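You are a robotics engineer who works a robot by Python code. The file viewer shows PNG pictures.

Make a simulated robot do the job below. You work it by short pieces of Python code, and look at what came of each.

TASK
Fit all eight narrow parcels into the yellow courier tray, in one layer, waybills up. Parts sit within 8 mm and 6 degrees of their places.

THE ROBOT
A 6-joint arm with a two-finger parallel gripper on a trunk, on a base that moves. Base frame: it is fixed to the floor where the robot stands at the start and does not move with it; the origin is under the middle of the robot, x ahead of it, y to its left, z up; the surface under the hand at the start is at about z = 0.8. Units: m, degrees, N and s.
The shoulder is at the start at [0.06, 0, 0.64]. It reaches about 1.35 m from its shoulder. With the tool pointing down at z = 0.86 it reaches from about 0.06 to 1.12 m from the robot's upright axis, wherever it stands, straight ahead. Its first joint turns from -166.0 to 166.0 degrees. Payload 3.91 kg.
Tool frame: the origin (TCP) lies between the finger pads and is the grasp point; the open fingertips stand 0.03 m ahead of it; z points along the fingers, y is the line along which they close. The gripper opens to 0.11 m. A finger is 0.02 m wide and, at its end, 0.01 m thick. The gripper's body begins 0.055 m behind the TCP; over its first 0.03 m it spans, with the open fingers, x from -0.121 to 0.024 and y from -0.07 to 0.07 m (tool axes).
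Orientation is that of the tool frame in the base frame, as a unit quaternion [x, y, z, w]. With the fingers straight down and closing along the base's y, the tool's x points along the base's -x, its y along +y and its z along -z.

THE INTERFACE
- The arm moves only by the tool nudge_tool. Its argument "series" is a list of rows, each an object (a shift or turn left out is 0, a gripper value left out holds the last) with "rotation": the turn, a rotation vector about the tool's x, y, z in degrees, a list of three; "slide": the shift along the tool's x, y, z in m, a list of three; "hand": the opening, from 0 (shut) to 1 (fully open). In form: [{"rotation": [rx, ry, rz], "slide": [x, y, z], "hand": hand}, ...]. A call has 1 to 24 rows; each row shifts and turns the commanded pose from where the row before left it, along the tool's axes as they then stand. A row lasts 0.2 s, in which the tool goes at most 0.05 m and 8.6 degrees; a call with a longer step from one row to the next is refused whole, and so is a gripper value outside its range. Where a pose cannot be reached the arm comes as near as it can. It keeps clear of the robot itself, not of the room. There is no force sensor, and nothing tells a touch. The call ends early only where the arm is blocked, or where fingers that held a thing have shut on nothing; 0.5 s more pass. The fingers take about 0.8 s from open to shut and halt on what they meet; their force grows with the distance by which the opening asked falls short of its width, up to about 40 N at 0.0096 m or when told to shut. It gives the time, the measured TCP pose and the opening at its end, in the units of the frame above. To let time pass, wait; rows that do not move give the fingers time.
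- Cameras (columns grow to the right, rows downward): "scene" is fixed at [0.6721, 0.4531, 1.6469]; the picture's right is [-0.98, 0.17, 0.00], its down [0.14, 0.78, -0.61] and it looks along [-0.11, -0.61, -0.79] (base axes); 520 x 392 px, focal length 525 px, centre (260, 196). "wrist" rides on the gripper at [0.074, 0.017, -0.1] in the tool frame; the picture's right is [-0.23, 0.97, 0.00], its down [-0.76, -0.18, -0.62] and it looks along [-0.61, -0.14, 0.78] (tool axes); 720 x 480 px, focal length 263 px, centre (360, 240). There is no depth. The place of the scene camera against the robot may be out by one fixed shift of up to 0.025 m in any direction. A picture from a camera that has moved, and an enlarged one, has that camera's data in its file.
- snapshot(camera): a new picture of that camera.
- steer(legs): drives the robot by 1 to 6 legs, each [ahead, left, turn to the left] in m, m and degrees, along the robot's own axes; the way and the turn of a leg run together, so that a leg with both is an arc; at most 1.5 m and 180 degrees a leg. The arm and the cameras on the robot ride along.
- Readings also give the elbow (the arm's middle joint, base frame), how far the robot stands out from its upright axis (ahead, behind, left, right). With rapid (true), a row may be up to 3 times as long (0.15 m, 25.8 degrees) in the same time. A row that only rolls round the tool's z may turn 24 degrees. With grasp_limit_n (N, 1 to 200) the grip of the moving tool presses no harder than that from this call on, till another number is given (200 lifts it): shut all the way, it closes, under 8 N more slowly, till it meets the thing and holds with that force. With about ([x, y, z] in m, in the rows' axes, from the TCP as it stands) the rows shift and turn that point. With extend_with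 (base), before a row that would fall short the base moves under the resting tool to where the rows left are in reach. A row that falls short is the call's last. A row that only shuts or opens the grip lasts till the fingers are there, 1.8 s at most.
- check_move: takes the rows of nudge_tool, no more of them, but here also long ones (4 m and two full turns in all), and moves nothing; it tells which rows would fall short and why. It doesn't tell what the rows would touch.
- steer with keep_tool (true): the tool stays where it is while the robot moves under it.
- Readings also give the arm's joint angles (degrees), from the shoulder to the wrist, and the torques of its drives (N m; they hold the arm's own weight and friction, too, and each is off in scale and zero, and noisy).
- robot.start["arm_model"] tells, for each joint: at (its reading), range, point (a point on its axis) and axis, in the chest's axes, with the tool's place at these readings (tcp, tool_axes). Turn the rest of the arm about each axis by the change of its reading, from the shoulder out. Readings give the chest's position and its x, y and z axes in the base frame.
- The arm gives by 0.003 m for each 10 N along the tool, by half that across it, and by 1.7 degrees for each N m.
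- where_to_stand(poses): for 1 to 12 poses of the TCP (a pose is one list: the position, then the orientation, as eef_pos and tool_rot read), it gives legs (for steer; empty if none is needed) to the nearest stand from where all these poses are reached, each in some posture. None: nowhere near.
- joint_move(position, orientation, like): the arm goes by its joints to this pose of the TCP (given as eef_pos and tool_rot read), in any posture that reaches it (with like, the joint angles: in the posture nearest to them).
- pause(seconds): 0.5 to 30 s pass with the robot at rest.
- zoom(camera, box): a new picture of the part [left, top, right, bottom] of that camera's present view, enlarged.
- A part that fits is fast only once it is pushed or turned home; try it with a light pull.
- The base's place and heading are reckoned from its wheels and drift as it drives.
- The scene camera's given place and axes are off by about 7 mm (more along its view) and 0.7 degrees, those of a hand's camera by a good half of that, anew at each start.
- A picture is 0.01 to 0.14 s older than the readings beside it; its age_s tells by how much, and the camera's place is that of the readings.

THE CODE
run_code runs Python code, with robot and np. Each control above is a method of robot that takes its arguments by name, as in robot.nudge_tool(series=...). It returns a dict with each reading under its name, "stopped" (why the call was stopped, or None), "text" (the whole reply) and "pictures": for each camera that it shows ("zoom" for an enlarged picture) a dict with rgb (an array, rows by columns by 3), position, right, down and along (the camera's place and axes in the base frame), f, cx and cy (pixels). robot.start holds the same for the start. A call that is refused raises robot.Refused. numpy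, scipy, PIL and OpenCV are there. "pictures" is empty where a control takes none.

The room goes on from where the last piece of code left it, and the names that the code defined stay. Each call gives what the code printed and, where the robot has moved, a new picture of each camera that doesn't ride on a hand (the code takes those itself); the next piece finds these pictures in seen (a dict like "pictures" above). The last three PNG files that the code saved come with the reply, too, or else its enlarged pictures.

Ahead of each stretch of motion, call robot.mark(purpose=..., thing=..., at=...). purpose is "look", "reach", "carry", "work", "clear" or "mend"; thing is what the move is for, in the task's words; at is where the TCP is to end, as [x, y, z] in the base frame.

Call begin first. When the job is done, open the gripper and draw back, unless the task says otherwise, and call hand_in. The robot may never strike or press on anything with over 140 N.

Request:
begin()

```text
The code runs in /workdir/runs/start0.
time_s: 0.0
eef_pos: [0.4749, -0.2942, 1.0888]
tool_rot: [0.001, 1.0, 0.0, -0.001]
width: 0.1099
joint angles: [35.4, -8.3, 0.0, 96.6, 0.0, 91.6, -35.4]
joint torques: [-0.5, -24.84, 0.88, -25.63, 0.26, -0.44, 0.05]
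elbow: [0.0302, 0.0226, 1.2336]
robot x, y, heading: [-0.0014, 0.0024, -0.1]
stands out: [0.598, 0.305, 0.305, 0.364]
chest position: [0.0621, -0.0008, 0.6385]
chest axes: [[1.0, 0.0, -0.0021], [0.0, 1.0, 0.0008], [0.0021, -0.0008, 1.0]]
at 0 s; pictures: scene
```

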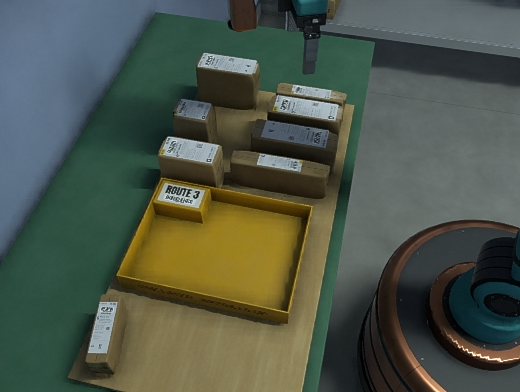

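```python
import numpy as np, cv2
from PIL import Image
print(robot.start.keys())
print(robot.start['arm_model'])
print({k:(v if k!='rgb' else v.shape) for k,v in robot.start['pictures']['scene'].items()})
z1=robot.zoom(camera='scene',box=[140,40,360,210])
z2=robot.zoom(camera='scene',box=[70,165,330,385])
w=robot.snapshot(camera='wrist')
print(z1['text'])
for n,z in (('z1',z1['pictures']['zoom']),('z2',z2['pictures']['zoom']),('w0',w['pictures']['wrist'])):
    print({k:(v if k!='rgb' else v.shape) for k,v in z.items()})
    Image.fromarray(z['rgb']).save(n+'.png')
```

```text
dict_keys(['stopped', 'text', 'time_s', 'eef_pos', 'tool_rot', 'width', 'joint angles', 'joint torques', 'elbow', 'robot x, y, heading', 'stands out', 'chest position', 'chest axes', 'pictures', 'arm_model'])
{'at': [35.44, -8.29, 0.0, 96.61, 0.03, 91.62, -35.44], 'range': [[-164.0, 164.0], [-84.0, 118.0], [0.0, 0.0], [2.0, 147.0], [-164.0, 164.0], [-115.0, 115.0], [-172.0, 172.0]], 'point': [[-0.001, 0.0004, -0.1494], [-0.0013, 0.0005, 0.0006], [-0.0226, 0.0155, 0.1766], [-0.0349, 0.024, 0.5938], [0.1065, -0.0767, 0.6455], [0.4095, -0.2923, 0.6572], [0.4097, -0.2924, 0.5872]], 'axis': [[0.0021, -0.0008, -1.0], [0.5799, 0.8147, 0.0006], [0.0, 0.0, 0.0], [0.5799, 0.8147, 0.0006], [0.8143, -0.5796, 0.0314], [0.5798, 0.8147, 0.0011], [0.0032, -0.0009, -1.0]], 'slides': [False, False, False, False, False, False, False], 'tcp': [0.4101, -0.2925, 0.4522], 'tool_axes': [[-1.0, 0.0, -0.0032], [0.0, 1.0, -0.0009], [0.0032, -0.0009, -1.0]]}
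{'position': array([0.6721, 0.4531, 1.6469]), 'right': array([-0.9846,  0.1747,  0.    ]), 'down': array([ 0.1378,  0.7768, -0.6145]), 'along': array([-0.1073, -0.6051, -0.7889]), 'f': 525.3, 'cx': 260.0, 'cy': 196.0, 'age_s': 0.029, 'rgb': (392, 520, 3)}
2.31 times; it has an f, cx and cy of its own
{'position': array([0.6721, 0.4531, 1.6469]), 'right': array([-0.9846,  0.1747,  0.    ]), 'down': array([ 0.1378,  0.7768, -0.6145]), 'along': array([-0.1073, -0.6051, -0.7889]), 'f': 1211.4, 'cx': 283.1, 'cy': 359.7, 'age_s': 0.029, 'rgb': (392, 520, 3)}
{'position': array([0.6721, 0.4531, 1.6469]), 'right': array([-0.9846,  0.1747,  0.    ]), 'down': array([ 0.1378,  0.7768, -0.6145]), 'along': array([-0.1073, -0.6051, -0.7889]), 'f': 936.1, 'cx': 366.9, 'cy': 55.2, 'age_s': 0.029, 'rgb': (392, 520, 3)}
{'position': array([ 0.4031, -0.2773,  1.1873]), 'right': array([2.264e-01, 9.740e-01, 9.000e-04]), 'down': array([ 0.7625, -0.1779,  0.6221]), 'along': array([ 0.6061, -0.1402, -0.7829]), 'f': 262.9, 'cx': 360.0, 'cy': 240.0, 'age_s': 0.041, 'rgb': (480, 720, 3)}
at 0 s; pictures: z1.png, z2.png, w0.png
```

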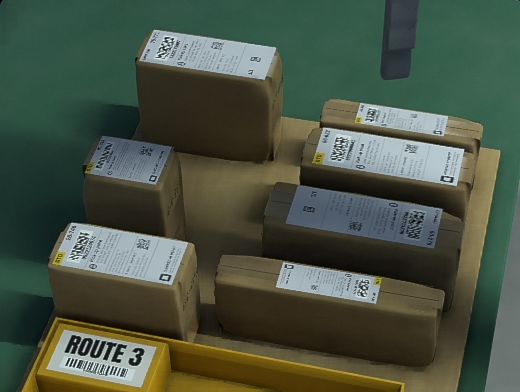

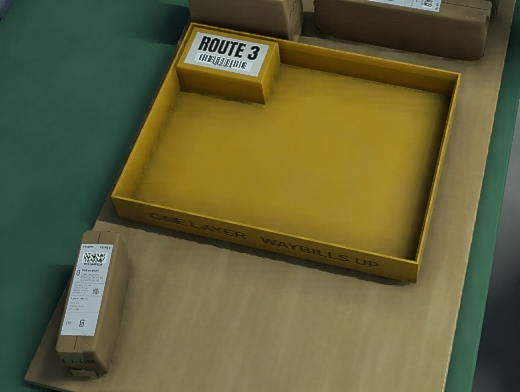

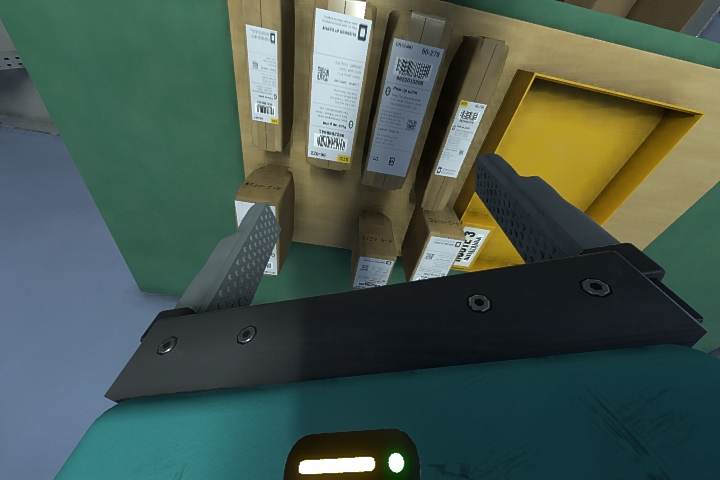

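```python
W0=w['pictures']['wrist']
def zoom(cam,box):
    return robot.zoom(camera=cam,box=[int(b) for b in box])['pictures']['zoom']
def mosaic(cam,box,S=6,base=None):
    # returns camera dict for a large picture of box at S times
    base=robot.snapshot(camera=cam)['pictures'][cam]
    H,Wd=base['rgb'].shape[:2]
    tw,th=Wd//S,H//S
    l,t,r,b=box
    out=np.zeros(((b-t)*S,(r-l)*S,3),np.float32); wt=np.zeros(out.shape[:2],np.float32)
    F=base['f']*S; CX=(base['cx']-l)*S; CY=(base['cy']-t)*S
    nx=int(np.ceil((r-l-tw)/(tw-8)))+1; ny=int(np.ceil((b-t-th)/(th-8)))+1
    for x in np.linspace(l,max(l,r-tw),max(nx,1)):
        for y in np.linspace(t,max(t,b-th),max(ny,1)):
            x0=min(int(round(x)),Wd-tw); y0=min(int(round(y)),H-th)
            z=zoom(cam,[x0,y0,x0+tw,y0+th])
            s=F/z['f']
            M=np.array([[s,0,CX-s*z['cx']+0.5*(s-1)],[0,s,CY-s*z['cy']+0.5*(s-1)]])
            h,w_=z['rgb'].shape[:2]
            ww=np.minimum.outer(np.minimum(np.arange(h),np.arange(h)[::-1]),np.minimum(np.arange(w_),np.arange(w_)[::-1])).astype(np.float32)+0.01
            a=cv2.warpAffine(z['rgb'].astype(np.float32),M,out.shape[1::-1],flags=cv2.INTER_LINEAR,borderMode=cv2.BORDER_REPLICATE)
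            m=cv2.warpAffine(ww,M,out.shape[1::-1])
            out+=a*m[...,None]; wt+=m
    d=dict(base); d.update(rgb=np.clip(out/np.maximum(wt,1e-6)[...,None],0,255).astype(np.uint8),f=F,cx=CX,cy=CY)
    return d
import time
t0=time.time()
zz=zoom('scene',[190,45,276,110]); print({k:(v if k!='rgb' else v.shape) for k,v in zz.items()}, time.time()-t0)
SM=mosaic('scene',[60,40,380,392]); print(time.time()-t0)
WM=mosaic('wrist',[220,0,720,300],S=4);print(time.time()-t0)
Image.fromarray(SM['rgb']).save('SM.png');Image.fromarray(WM['rgb']).save('WM.png')
```

```text
{'position': array([0.6721, 0.4531, 1.6469]), 'right': array([-0.9846,  0.1747,  0.    ]), 'down': array([ 0.1378,  0.7768, -0.6145]), 'along': array([-0.1073, -0.6051, -0.7889]), 'f': 3168.2, 'cx': 422.8, 'cy': 910.6, 'age_s': 0.029, 'rgb': (392, 520, 3)} 0.45923423767089844
9.124948978424072
13.634270191192627
at 0 s; pictures: WM.png
```

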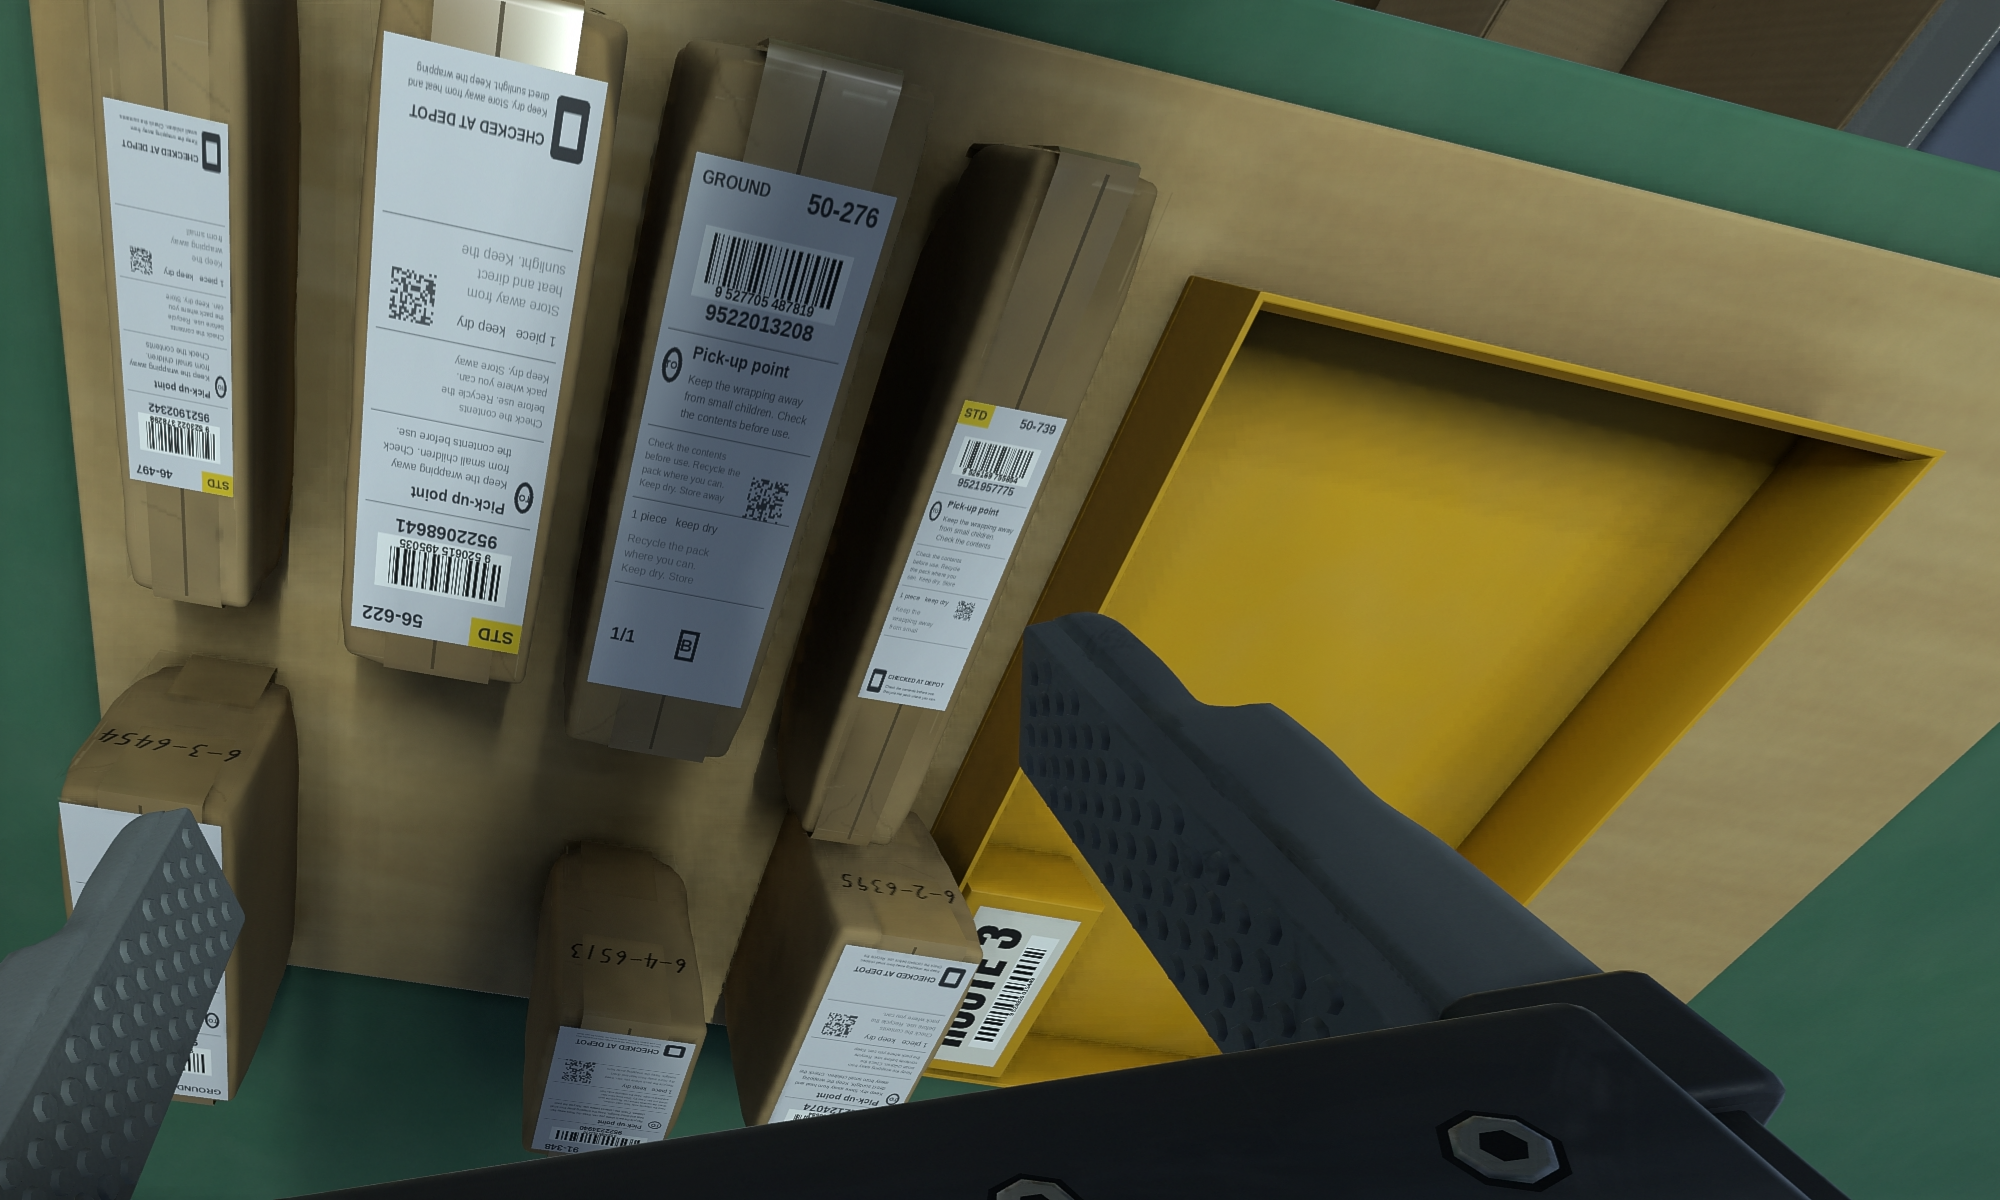

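View /workdir/runs/start0/SM.png

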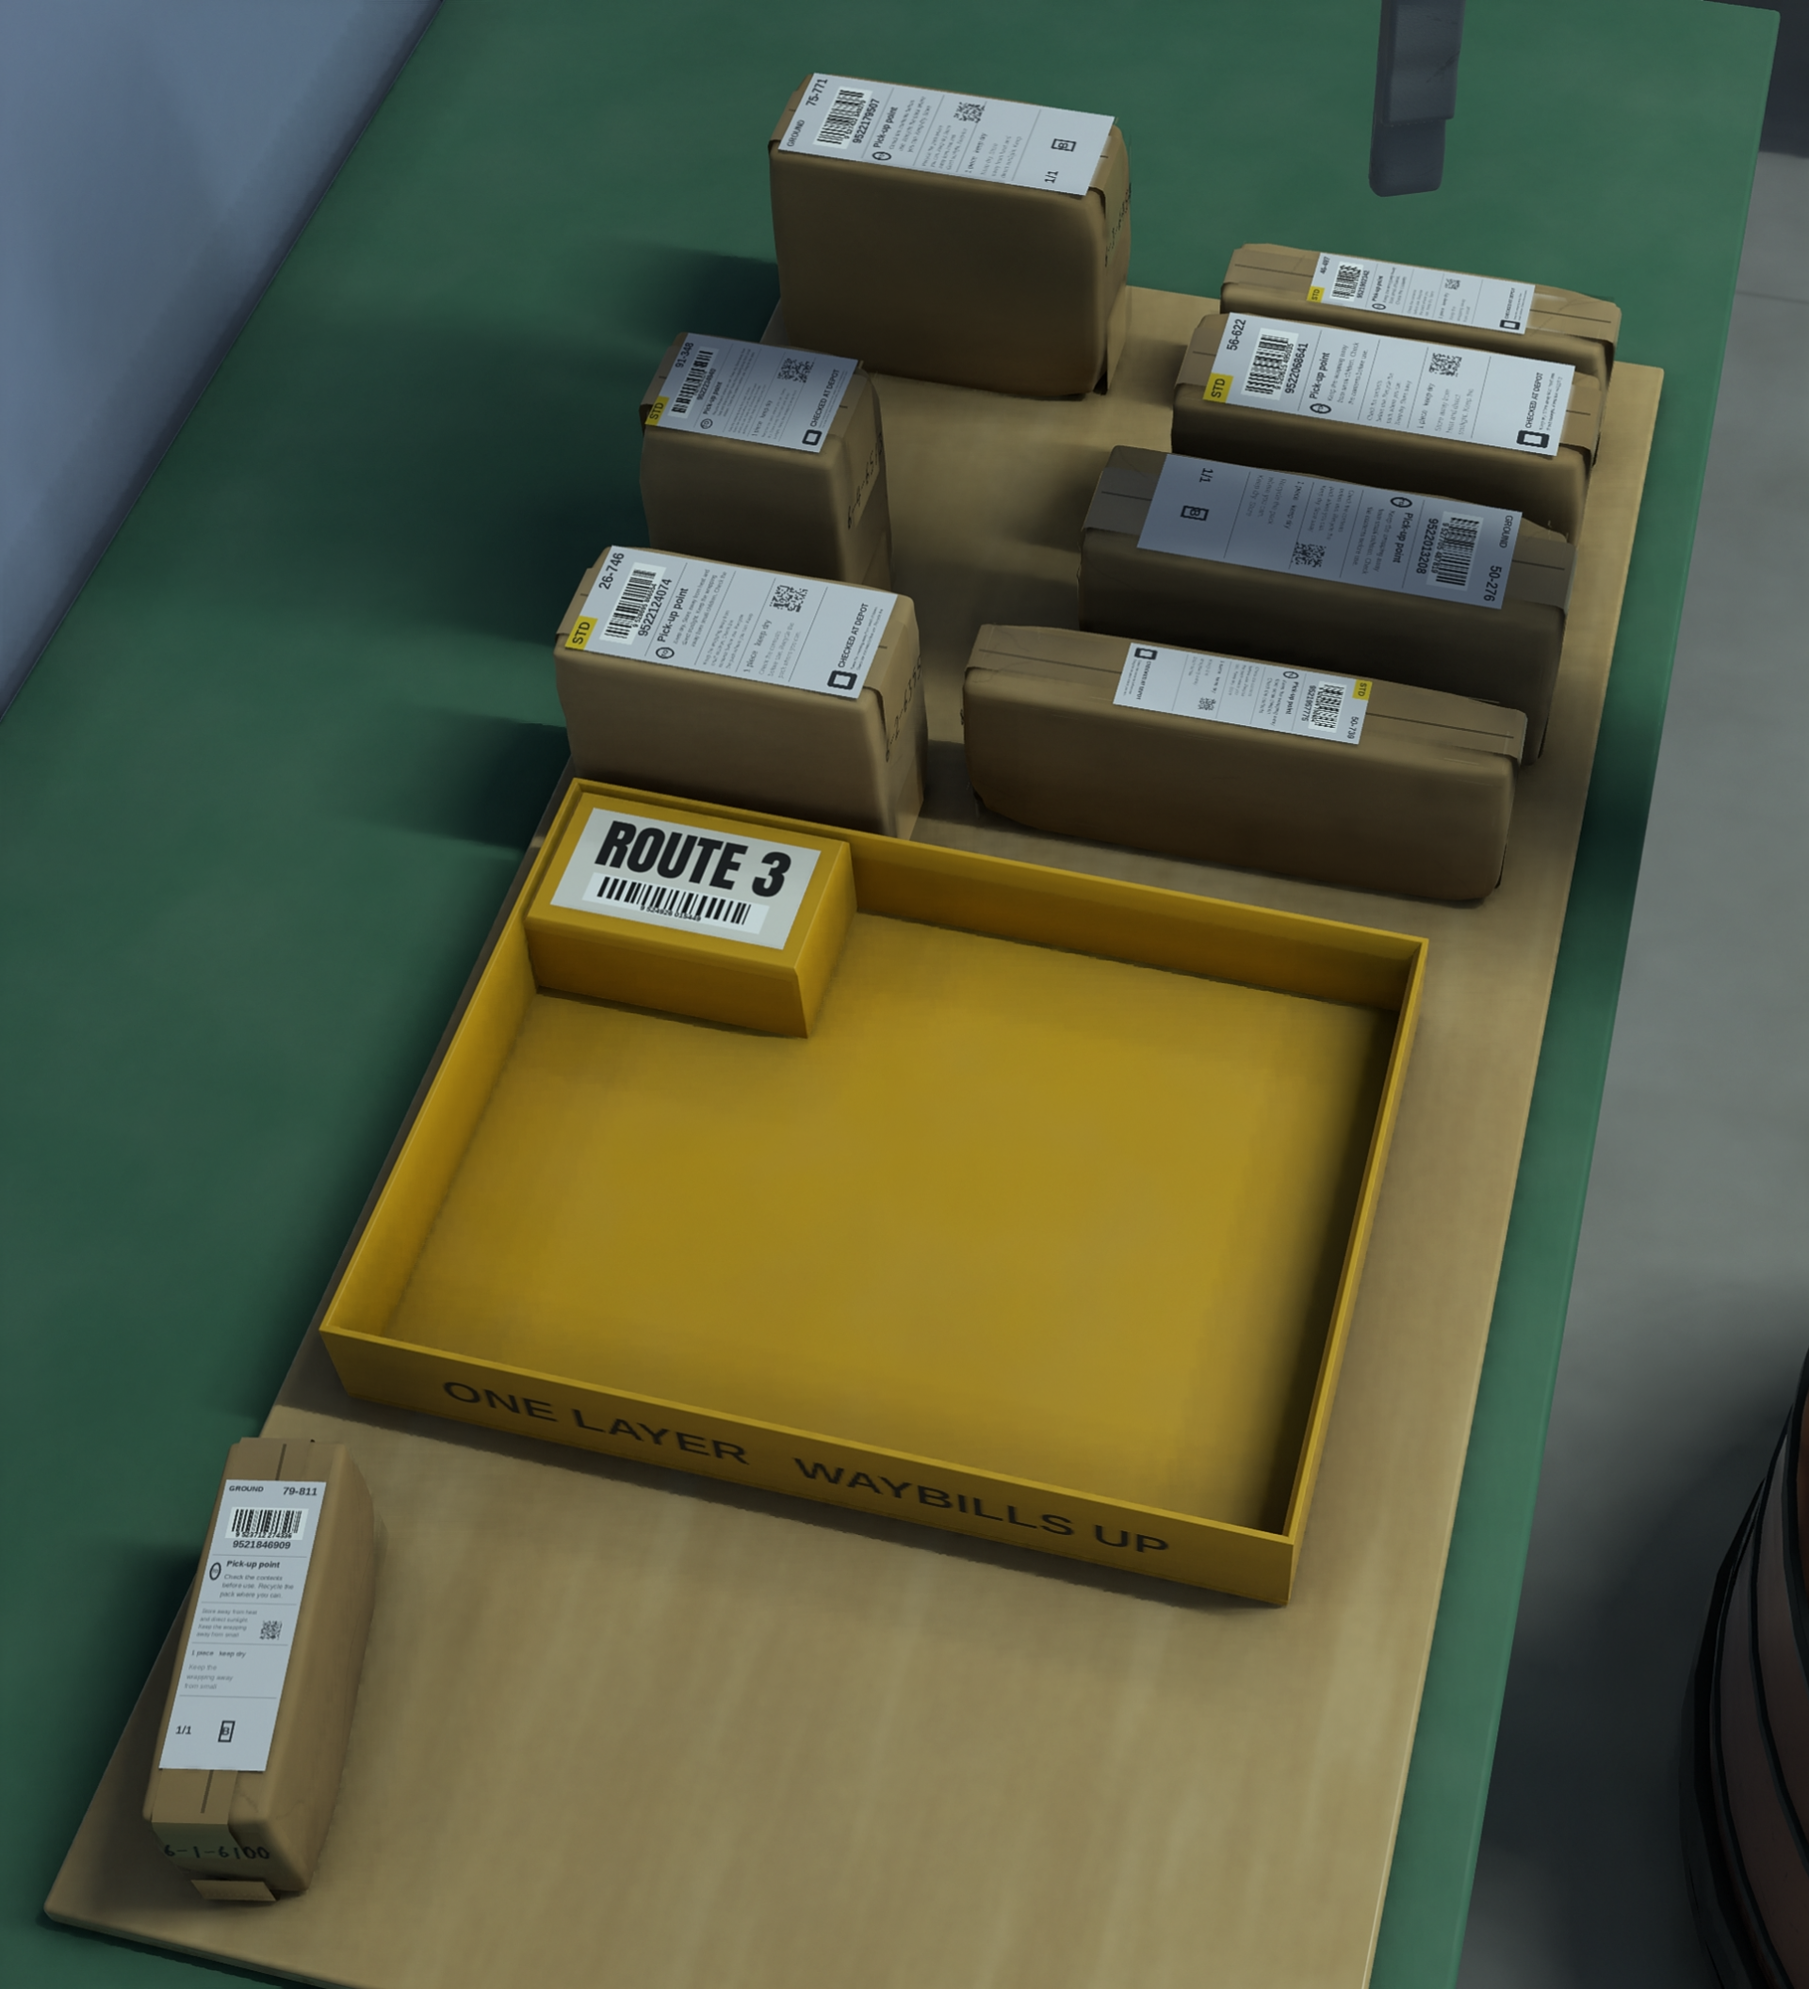

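```python
from scipy.ndimage import map_coordinates, gaussian_filter
from scipy.spatial.transform import Rotation as Rot
from scipy.optimize import least_squares
def camR(c): 
    M=np.stack([c['right'],c['down'],c['along']],1)
    u,s,vt=np.linalg.svd(M); return u@vt
def proj(c,P):
    q=(np.atleast_2d(P)-c['position'])@camR(c)
    return np.stack([c['cx']+c['f']*q[:,0]/q[:,2],c['cy']+c['f']*q[:,1]/q[:,2]],1)
def ray(c,uv):
    uv=np.atleast_2d(uv).astype(float)
    d=np.stack([(uv[:,0]-c['cx'])/c['f'],(uv[:,1]-c['cy'])/c['f'],np.ones(len(uv))],1)@camR(c).T
    return d/np.linalg.norm(d,axis=1,keepdims=True)
def onz(c,uv,z):
    d=ray(c,uv); return c['position']+d*((z-c['position'][2])/d[:,2])[:,None]
def tri(obs):
    A=np.zeros((3,3));b=np.zeros(3)
    for c,uv in obs:
        d=ray(c,uv)[0];M=np.eye(3)-np.outer(d,d);A+=M;b+=M@c['position']
    P=np.linalg.solve(A,b)
    return P,[float(np.linalg.norm(np.cross(P-c['position'],ray(c,uv)[0]))) for c,uv in obs]
def fitedge(img,p,q,r=5,t0=.1,t1=.9,sign=0):
    p=np.array(p,float);q=np.array(q,float);L=np.linalg.norm(q-p);d=(q-p)/L;n=np.array([-d[1],d[0]])
    ts=np.linspace(t0,t1,max(8,int(L/3)));ss=np.arange(-r,r+.01,.25)
    pts=p+ts[:,None,None]*(q-p)+ss[None,:,None]*n
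    v=map_coordinates(img,[pts[...,1]-.5,pts[...,0]-.5],order=1,mode='nearest')
    g=np.gradient(gaussian_filter(v,(0.7,3),mode='nearest'),axis=1)
    g=np.abs(g) if sign==0 else g*sign
    s=ss[g.argmax(1)]
    f=least_squares(lambda a:a[0]+a[1]*(ts-.5)-s,[np.median(s),0],loss='cauchy',f_scale=.4).x
    a=p+n*(f[0]-.5*f[1]);b=q+n*(f[0]+.5*f[1])
    return np.cross([*a,1],[*b,1])
def refquad(c,Q,r=5,ch=2):
    img=c['rgb'][...,ch].astype(np.float32)
    Q=np.array(Q,float)
    for it in range(2):
        ls=[fitedge(img,Q[i],Q[(i+1)%4],r if it==0 else 2.5) for i in range(4)]
        X=np.array([np.cross(ls[i-1],ls[i]) for i in range(4)]);Q=X[:,:2]/X[:,2:]
    return Q
k=1920/1833
# corner order: (+x,-y),(-x,-y),(-x,+y),(+x,+y)
SL={'A':[(1338,256),(1556,289),(1545,339),(1324,305)],'B':[(1246,317),(1596,371),(1578,461),(1219,405)],
'C':[(1184,461),(1542,519),(1521,616),(1152,554)],'D':[(1145,652),(1390,691),(1377,754),(1128,713)],
'E':[(825,74),(1129,119),(1099,197),(789,151)],'F':[(696,337),(870,365),(832,459),(653,430)],
'G':[(620,553),(909,602),(867,708),(572,656)],'H':[(229,1500),(331,1502),(269,1795),(161,1792)],
'R':[(602,819),(832,862),(794,962),(557,917)]}
SLr={}
for n,Q in SL.items():
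    Q=np.array(Q)*k;SLr[n]=refquad(SM,Q);print(n,np.round(SLr[n]-Q,1).tolist())
WL={'A':[(130,478),(103,97),(228,124),(233,497)],'B':[(351,625),(384,31),(608,83),(518,654)],
'C':[(587,681),(696,152),(897,198),(741,708)],'D':[(858,696),(965,400),(1067,420),(947,711)]}
WLr={}
for n,Q in WL.items():
    WLr[n]=refquad(WM,Q);print(n,np.round(WLr[n]-Q,1).tolist())
N=(np.nan,np.nan)
WLr['E']=np.array([N,(59,802),(221,826),(229,1100)]);WLr['F']=np.array([(531,1149),(560,1026),(699,1045),N]);WLr['G']=np.array([N,(846,945),(982,964),N]);WLr['R']=np.array([N,(979,906),(1081,922),N])
for n in WLr:
    for i in range(4):
        if np.isfinite(WLr[n][i,0]):
            P,e=tri([(SM,SLr[n][i]),(WM,WLr[n][i])]);print(n,i,P.round(4),np.round(e,4))
```

```text
A [[0.1, -0.3], [-0.2, 0.0], [-0.5, -0.3], [-0.0, -0.3]]
B [[0.5, -0.8], [0.5, -0.3], [-1.0, 1.3], [-0.3, -0.3]]
C [[-1.0, -1.5], [0.6, 0.2], [-0.2, 1.7], [-0.1, 0.9]]
D [[1.2, -0.5], [0.4, 0.2], [-0.6, 0.8], [-0.5, 0.3]]
E [[0.2, -0.2], [0.9, -0.6], [1.0, 1.3], [-1.0, -0.0]]
F [[1.9, 0.2], [-0.1, -0.0], [-2.2, -0.1], [0.2, -0.4]]
G [[0.1, -0.1], [1.1, 0.8], [2.4, 0.1], [0.6, -0.6]]
H [[0.6, -0.1], [-0.3, 0.5], [-0.5, 0.3], [-0.3, 0.4]]
R [[-0.5, -0.2], [0.2, 0.7], [-1.0, 0.9], [0.3, -0.3]]
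A [[0.0, 0.7], [-0.1, -0.3], [-0.2, 0.3], [0.3, 0.2]]
B [[0.1, 0.7], [-0.1, -0.3], [0.2, -0.3], [-0.1, 0.3]]
C [[0.0, 0.5], [0.8, -0.7], [0.4, -0.3], [-0.5, 0.1]]
D [[-0.2, 0.9], [0.2, 0.2], [0.6, -0.8], [-2.1, 0.1]]
A 0 [ 0.4472 -0.3979  0.9071] [0.0011 0.0011]
A 1 [ 0.3754 -0.3665  0.9081] [0.0024 0.0024]
A 2 [ 0.3852 -0.3441  0.9051] [0.0023 0.0023]
A 3 [ 0.4575 -0.3755  0.9043] [0.0009 0.0009]
B 0 [ 0.4908 -0.3533  0.9222] [0.0018 0.0018]
B 1 [ 0.3793 -0.3052  0.9232] [0.0031 0.0031]
B 2 [ 0.3964 -0.2655  0.9194] [0.0029 0.0029]
B 3 [ 0.5088 -0.3136  0.9191] [0.0014 0.0014]
C 0 [ 0.5244 -0.298   0.91  ] [0.0014 0.0014]
C 1 [ 0.4115 -0.2494  0.9105] [0.0025 0.0025]
C 2 [ 0.4294 -0.2082  0.9078] [0.0024 0.0024]
C 3 [ 0.543  -0.257   0.9076] [0.0011 0.0011]
D 0 [ 0.5515 -0.2221  0.8983] [0.0007 0.0007]
D 1 [ 0.4764 -0.1913  0.8986] [0.0013 0.0013]
D 2 [ 0.4868 -0.166   0.8974] [0.0014 0.0014]
D 3 [ 0.5623 -0.1969  0.8973] [0.0006 0.0006]
E 1 [ 0.5156 -0.4455  0.9389] [0.0047 0.0047]
E 2 [ 0.5337 -0.4065  0.9362] [0.0041 0.0041]
E 3 [ 0.6426 -0.4562  0.9308] [0.0062 0.0062]
F 0 [ 0.6843 -0.3554  0.9365] [0.0048 0.0048]
F 1 [ 0.627  -0.3309  0.9376] [0.004 0.004]
F 2 [ 0.6457 -0.2883  0.937 ] [0.0038 0.0038]
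G 1 [ 0.6272 -0.2355  0.9204] [0.0024 0.0024]
G 2 [ 0.6459 -0.1925  0.9196] [0.0024 0.0024]
R 1 [ 0.6648 -0.1762  0.865 ] [0.0016 0.0016]
R 2 [ 0.6819 -0.1378  0.8643] [0.0015 0.0015]
at 0 s; pictures: none, as the robot has not moved
```

```python
def crops(c,pts,name,h=40,s=5,cols=4,gamma=0.7):
    tiles=[]
    img=cv2.copyMakeBorder(c['rgb'],200,200,200,200,cv2.BORDER_CONSTANT)
    img=(255*(img/255.)**gamma).astype(np.uint8)
    for p in pts:
        x,y=int(round(p[0])),int(round(p[1]))
        t=cv2.resize(img[y+200-h:y+200+h,x+200-h:x+200+h],None,fx=s,fy=s,interpolation=cv2.INTER_CUBIC).copy()
        cv2.circle(t,(int((p[0]-x+h)*s),int((p[1]-y+h)*s)),2,(255,0,0),-1)
        cv2.putText(t,'%.1f,%.1f'%(p[0],p[1]),(4,16),0,.55,(0,255,255),1);t[0]=0;t[:,0]=0
        tiles.append(t)
    while len(tiles)%cols: tiles.append(tiles[0]*0)
    Image.fromarray(np.vstack([np.hstack(tiles[i:i+cols]) for i in range(0,len(tiles),cols)])).save(name)
pts=np.array([(582,788),(1447,953),(1312,1564),(324,1348),(1305,1626),(355,1415),(869,922),(819,1052),(544,1004),(808,984),(861,855),(533,930),(1686,374),(45,1936),(1416,1025),(592,803)])*k
crops(SM,pts,'c1.png')
crops(WM,[(1261,292),(1946,452),(1192,276),(1103,911),(1800,437),(1072,855),(970,888),(1000,1077)],'c2.png')
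```

```text
at 0 s; pictures: c1.png, c2.png
```

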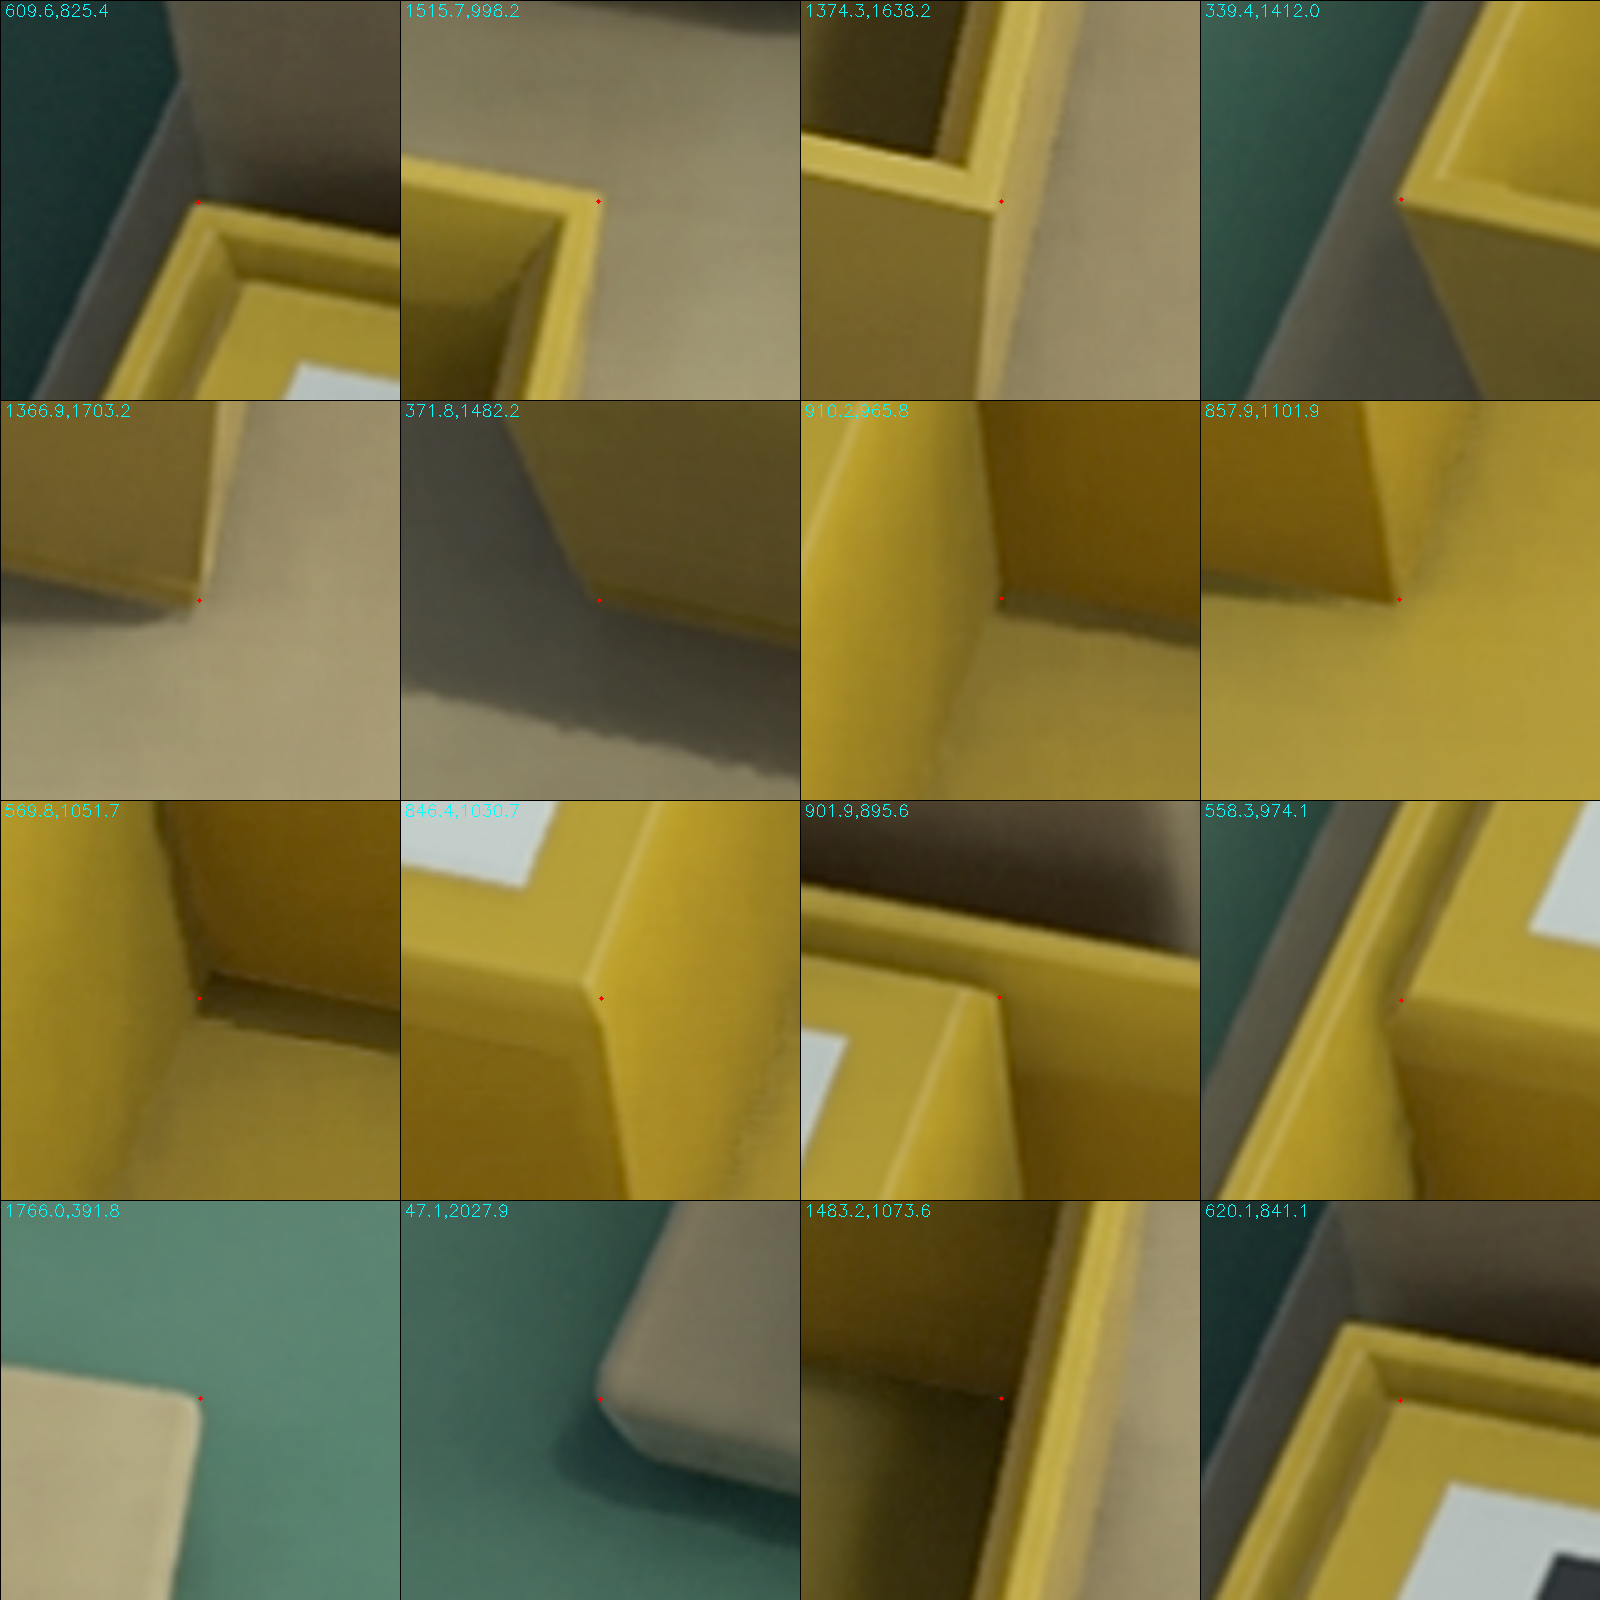

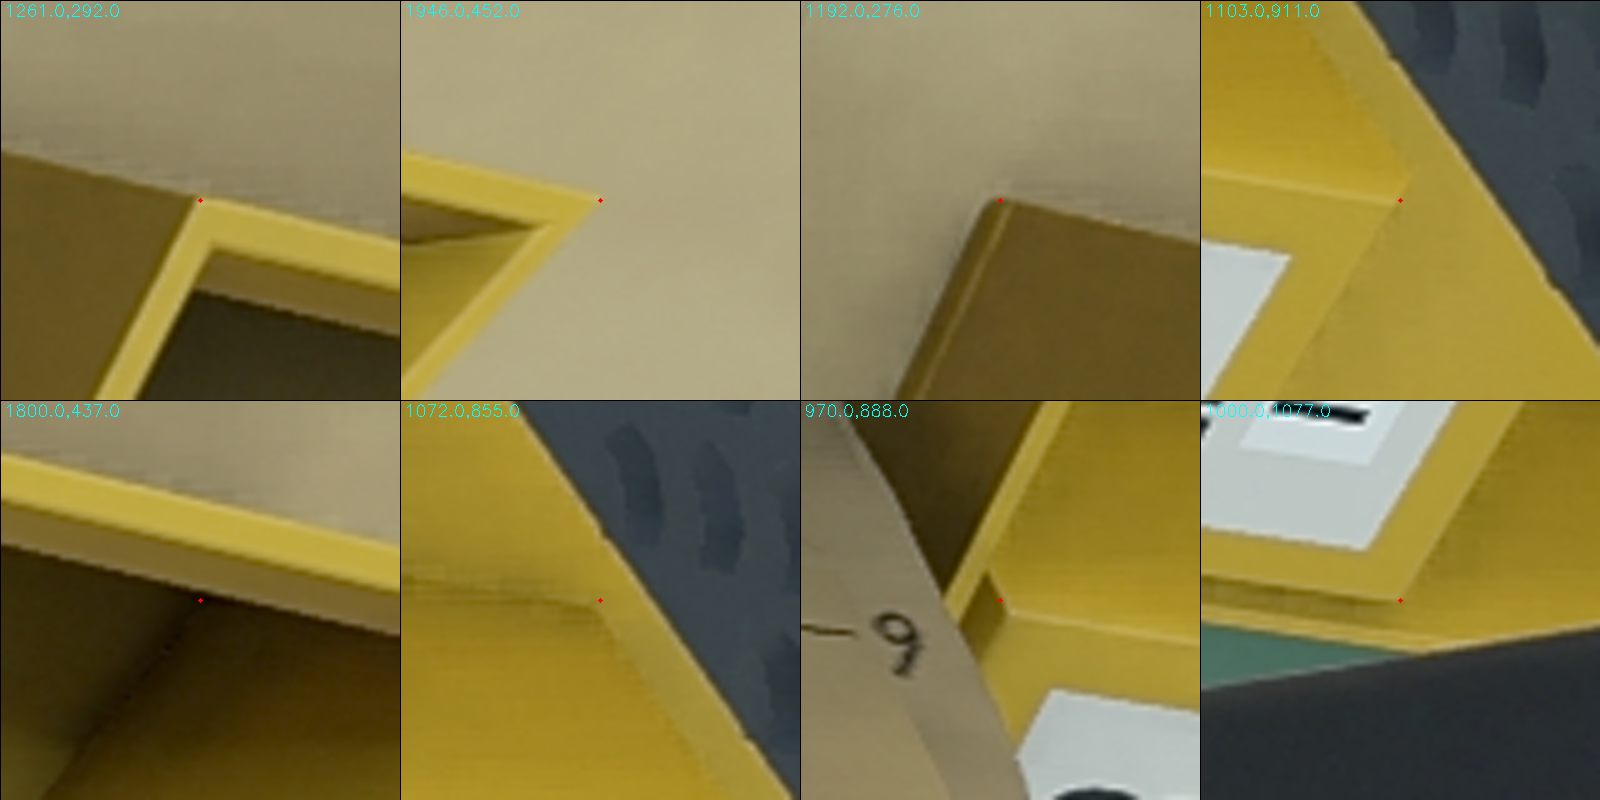

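```python
SLr['T']=np.array([(609,825.4),(1516.5,996.8),(1373,1640.5),(338.8,1412)])
WLr['T']=np.array([N,(1260.5,291.5),(1945.5,452),N])
SLr['Tb']=np.array([N,N,(1365.5,1705),(371,1482.5)]);WLr['Tb']=np.array([N,(1189.5,275.5),N,N])
WLr['R']=np.array([N,(980.5,905.6),(1081.5,922),(993.5,1067)])
def rect(p):
    x,y,z,a,L,Wd=p;c,s=np.cos(np.radians(a)),np.sin(np.radians(a))
    q=np.array([(1,-1),(-1,-1),(-1,1),(1,1)])*[L/2,Wd/2]
    return np.c_[x+c*q[:,0]-s*q[:,1],y+s*q[:,0]+c*q[:,1],np.full(4,z)]
def corr(c,d):
    R=camR(c);o=dict(c);o['position']=c['position']+R@d[:3];R=R@Rot.from_rotvec(np.radians(d[3:6])).as_matrix()
    o['right'],o['down'],o['along']=R.T
    return o
def rectinit(c,Q,z):
    P=onz(c,Q,z);m=P.mean(0);u=P[0]-P[1]+P[3]-P[2];v=P[2]-P[1]+P[3]-P[0]
    return np.array([m[0],m[1],z,np.degrees(np.arctan2(u[1],u[0])),np.linalg.norm(u)/2,np.linalg.norm(v)/2])
z0=dict(A=.906,B=.921,C=.909,D=.898,E=.936,F=.937,G=.92,H=.90,R=.865,T=.868)
OBJ={n:rectinit(SM,SLr[n],z) for n,z in z0.items()}
VIEWS=[('s',SM,SLr,0.7),('w',WM,WLr,0.7)]
def BA(views,OBJ,verbose=True):
    names=list(OBJ)
    def unpack(x): return x[:6],x[6:12],x[12],{n:x[13+6*i:19+6*i] for i,n in enumerate(names)}
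    def res(x,rep=False):
        ds,dw,zb,O=unpack(x);r=[]
        for kind,c,obs,sg in views:
            cc=corr(c,ds if kind=='s' else dw)
            for n,Q in obs.items():
                if n=='Tb': P=rect(O['T']);P[:,2]=zb
                else: P=rect(O[n])
                e=(proj(cc,P)-Q);e=e[np.isfinite(e)]
                if rep: print(kind,n,e.round(1))
                r.append(e/sg)
        r+= [ds[:3]/.015,ds[3:]/.6,dw[:3]/.003,dw[3:]/.3,[(O[n][2]-OBJ[n][2])/.05 for n in names]]
        return np.concatenate(r)
    x0=np.r_[np.zeros(12),.81,np.concatenate([OBJ[n] for n in names])]
    s=least_squares(res,x0,x_scale='jac',loss='soft_l1',f_scale=2)
    if verbose: res(s.x,True)
    return unpack(s.x)
ds,dw,zb,O=BA(VIEWS,OBJ)
np.set_printoptions(suppress=True,precision=4,linewidth=150)
print(ds,dw,zb)
for n in O: print(n,O[n])
```

```text
s A [ 0.   0.1 -0.1 -0.  -0.  -0.  -0.3 -0.2]
s B [ 0.2  0.1 -0.3  0.2  0.  -0.2 -0.2 -0.1]
s C [-0.1  0.1  0.1  0.1  0.1 -0.  -0.1 -0.2]
s D [-0.1 -0.1  0.3  0.1 -0.2 -0.1  0.   0.1]
s E [-0.1  0.1 -0.  -0.   0.1 -0.1  0.2  0.3]
s F [ 0.  -0.6  0.3 -0.6 -0.1  0.5 -0.2  0.4]
s G [ 0.4 -0.1  0.2 -0.6  0.3  0.4 -0.5  0.6]
s H [-0.1 -0.   0.   0.  -0.   0.1  0.1 -0.1]
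s R [ 0.  -0.1 -0.2 -0.   0.1  0.1 -0.   0. ]
s T [ 0.5 -0.1 -0.3  0.1 -0.6 -0.2  0.2  0.1]
s Tb [ 0.8  0.3 -0.7 -0.2]
w A [ 0.1 -0.3 -0.1  0.1  0.  -0.1  0.1  0.1]
w B [ 0.  -0.1 -0.1 -0.   0.1 -0.1  0.   0.1]
w C [-0.  -0.1 -0.1  0.1  0.1  0.   0.1 -0. ]
w D [ 0.1  0.1  0.  -0.2 -0.2  0.3  0.1 -0.1]
w E [-0.  -0.1  0.1  0.1 -0.2  0.2]
w F [ 0.4 -0.3  0.6  0.2 -0.9 -0.1]
w G [ 0.9 -0.  -1.2  0.5]
w R [ 0.1  0.2  0.  -0.1 -0.1 -0.1]
w T [ 0.2  0.5  0.  -0.4]
w Tb [-0.3 -0.2]
[-0.0016  0.0075  0.0089 -0.2897 -0.1945 -0.003 ] [-0.      0.0006 -0.0009  0.1927 -0.3072 -0.1991] 0.8095213914992293
A [  0.4168  -0.3835   0.8759 -23.1734   0.0835   0.0283]
B [  0.4466  -0.314    0.8982 -23.1728   0.1275   0.0475]
C [  0.4812  -0.2533   0.8902 -23.3479   0.1276   0.0475]
D [  0.5244  -0.1914   0.8821 -22.4341   0.0835   0.0283]
E [  0.5863  -0.4615   0.914  -23.0922   0.12     0.0474]
F [  0.673   -0.3229   0.9226 -23.1914   0.0626   0.048 ]
G [  0.6901  -0.2314   0.9067 -23.0385   0.1008   0.0477]
H [  0.849    0.0955   0.9    -11.6179   0.0272   0.0803]
R [  0.7172  -0.1697   0.8516 -23.4782   0.0808   0.0424]
T [  0.6593  -0.0599   0.8513 -23.4872   0.2968   0.2204]
at 0 s; pictures: none, as the robot has not moved
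```

```python
OBJ=O;SC=corr(SM,ds);WC=corr(WM,dw)
def frame(p):
    a=np.radians(p[3]);return np.array(p[:3]),np.array([np.cos(a),np.sin(a),0]),np.array([-np.sin(a),np.cos(a),0])
def ortho(c,p,hu=.11,hv=.04,s=4000,dz=0,grid=.01,gamma=.65):
    o,u,v=frame(p)
    U,V=np.meshgrid((np.arange(int(2*hu*s))+.5)/s-hu,hv-(np.arange(int(2*hv*s))+.5)/s)
    P=o+U[...,None]*u+V[...,None]*v+[0,0,dz]
    q=proj(c,P.reshape(-1,3)).reshape(*U.shape,2).astype(np.float32)-.5
    im=cv2.remap(c['rgb'],q[...,0],q[...,1],cv2.INTER_CUBIC)
    im=(255*(im/255.)**gamma).astype(np.uint8)
    if grid:
        for a in np.arange(-int(hu/grid),int(hu/grid)+1):
            for b in np.arange(-int(hv/grid),int(hv/grid)+1):
                cv2.circle(im,(int((a*grid+hu)*s),int((hv-b*grid)*s)),2 if (a%5==0 and b%5==0) else 1,(255,0,0),-1)
    return im
rows=[np.hstack([ortho(SC,OBJ[n]),ortho(WC,OBJ[n])]) for n in 'ABCD']
Image.fromarray(np.vstack(rows)).save('o1.png')
h=OBJ['H'].copy();h[3]+=90
rows=[np.hstack([ortho(SC,OBJ[n]),ortho(WC,OBJ[n])]) for n in 'EFG']+[np.hstack([ortho(SC,h),ortho(SC,OBJ['R'])])]
Image.fromarray(np.vstack(rows)).save('o2.png')
```

```text
at 0 s; pictures: o1.png, o2.png
```

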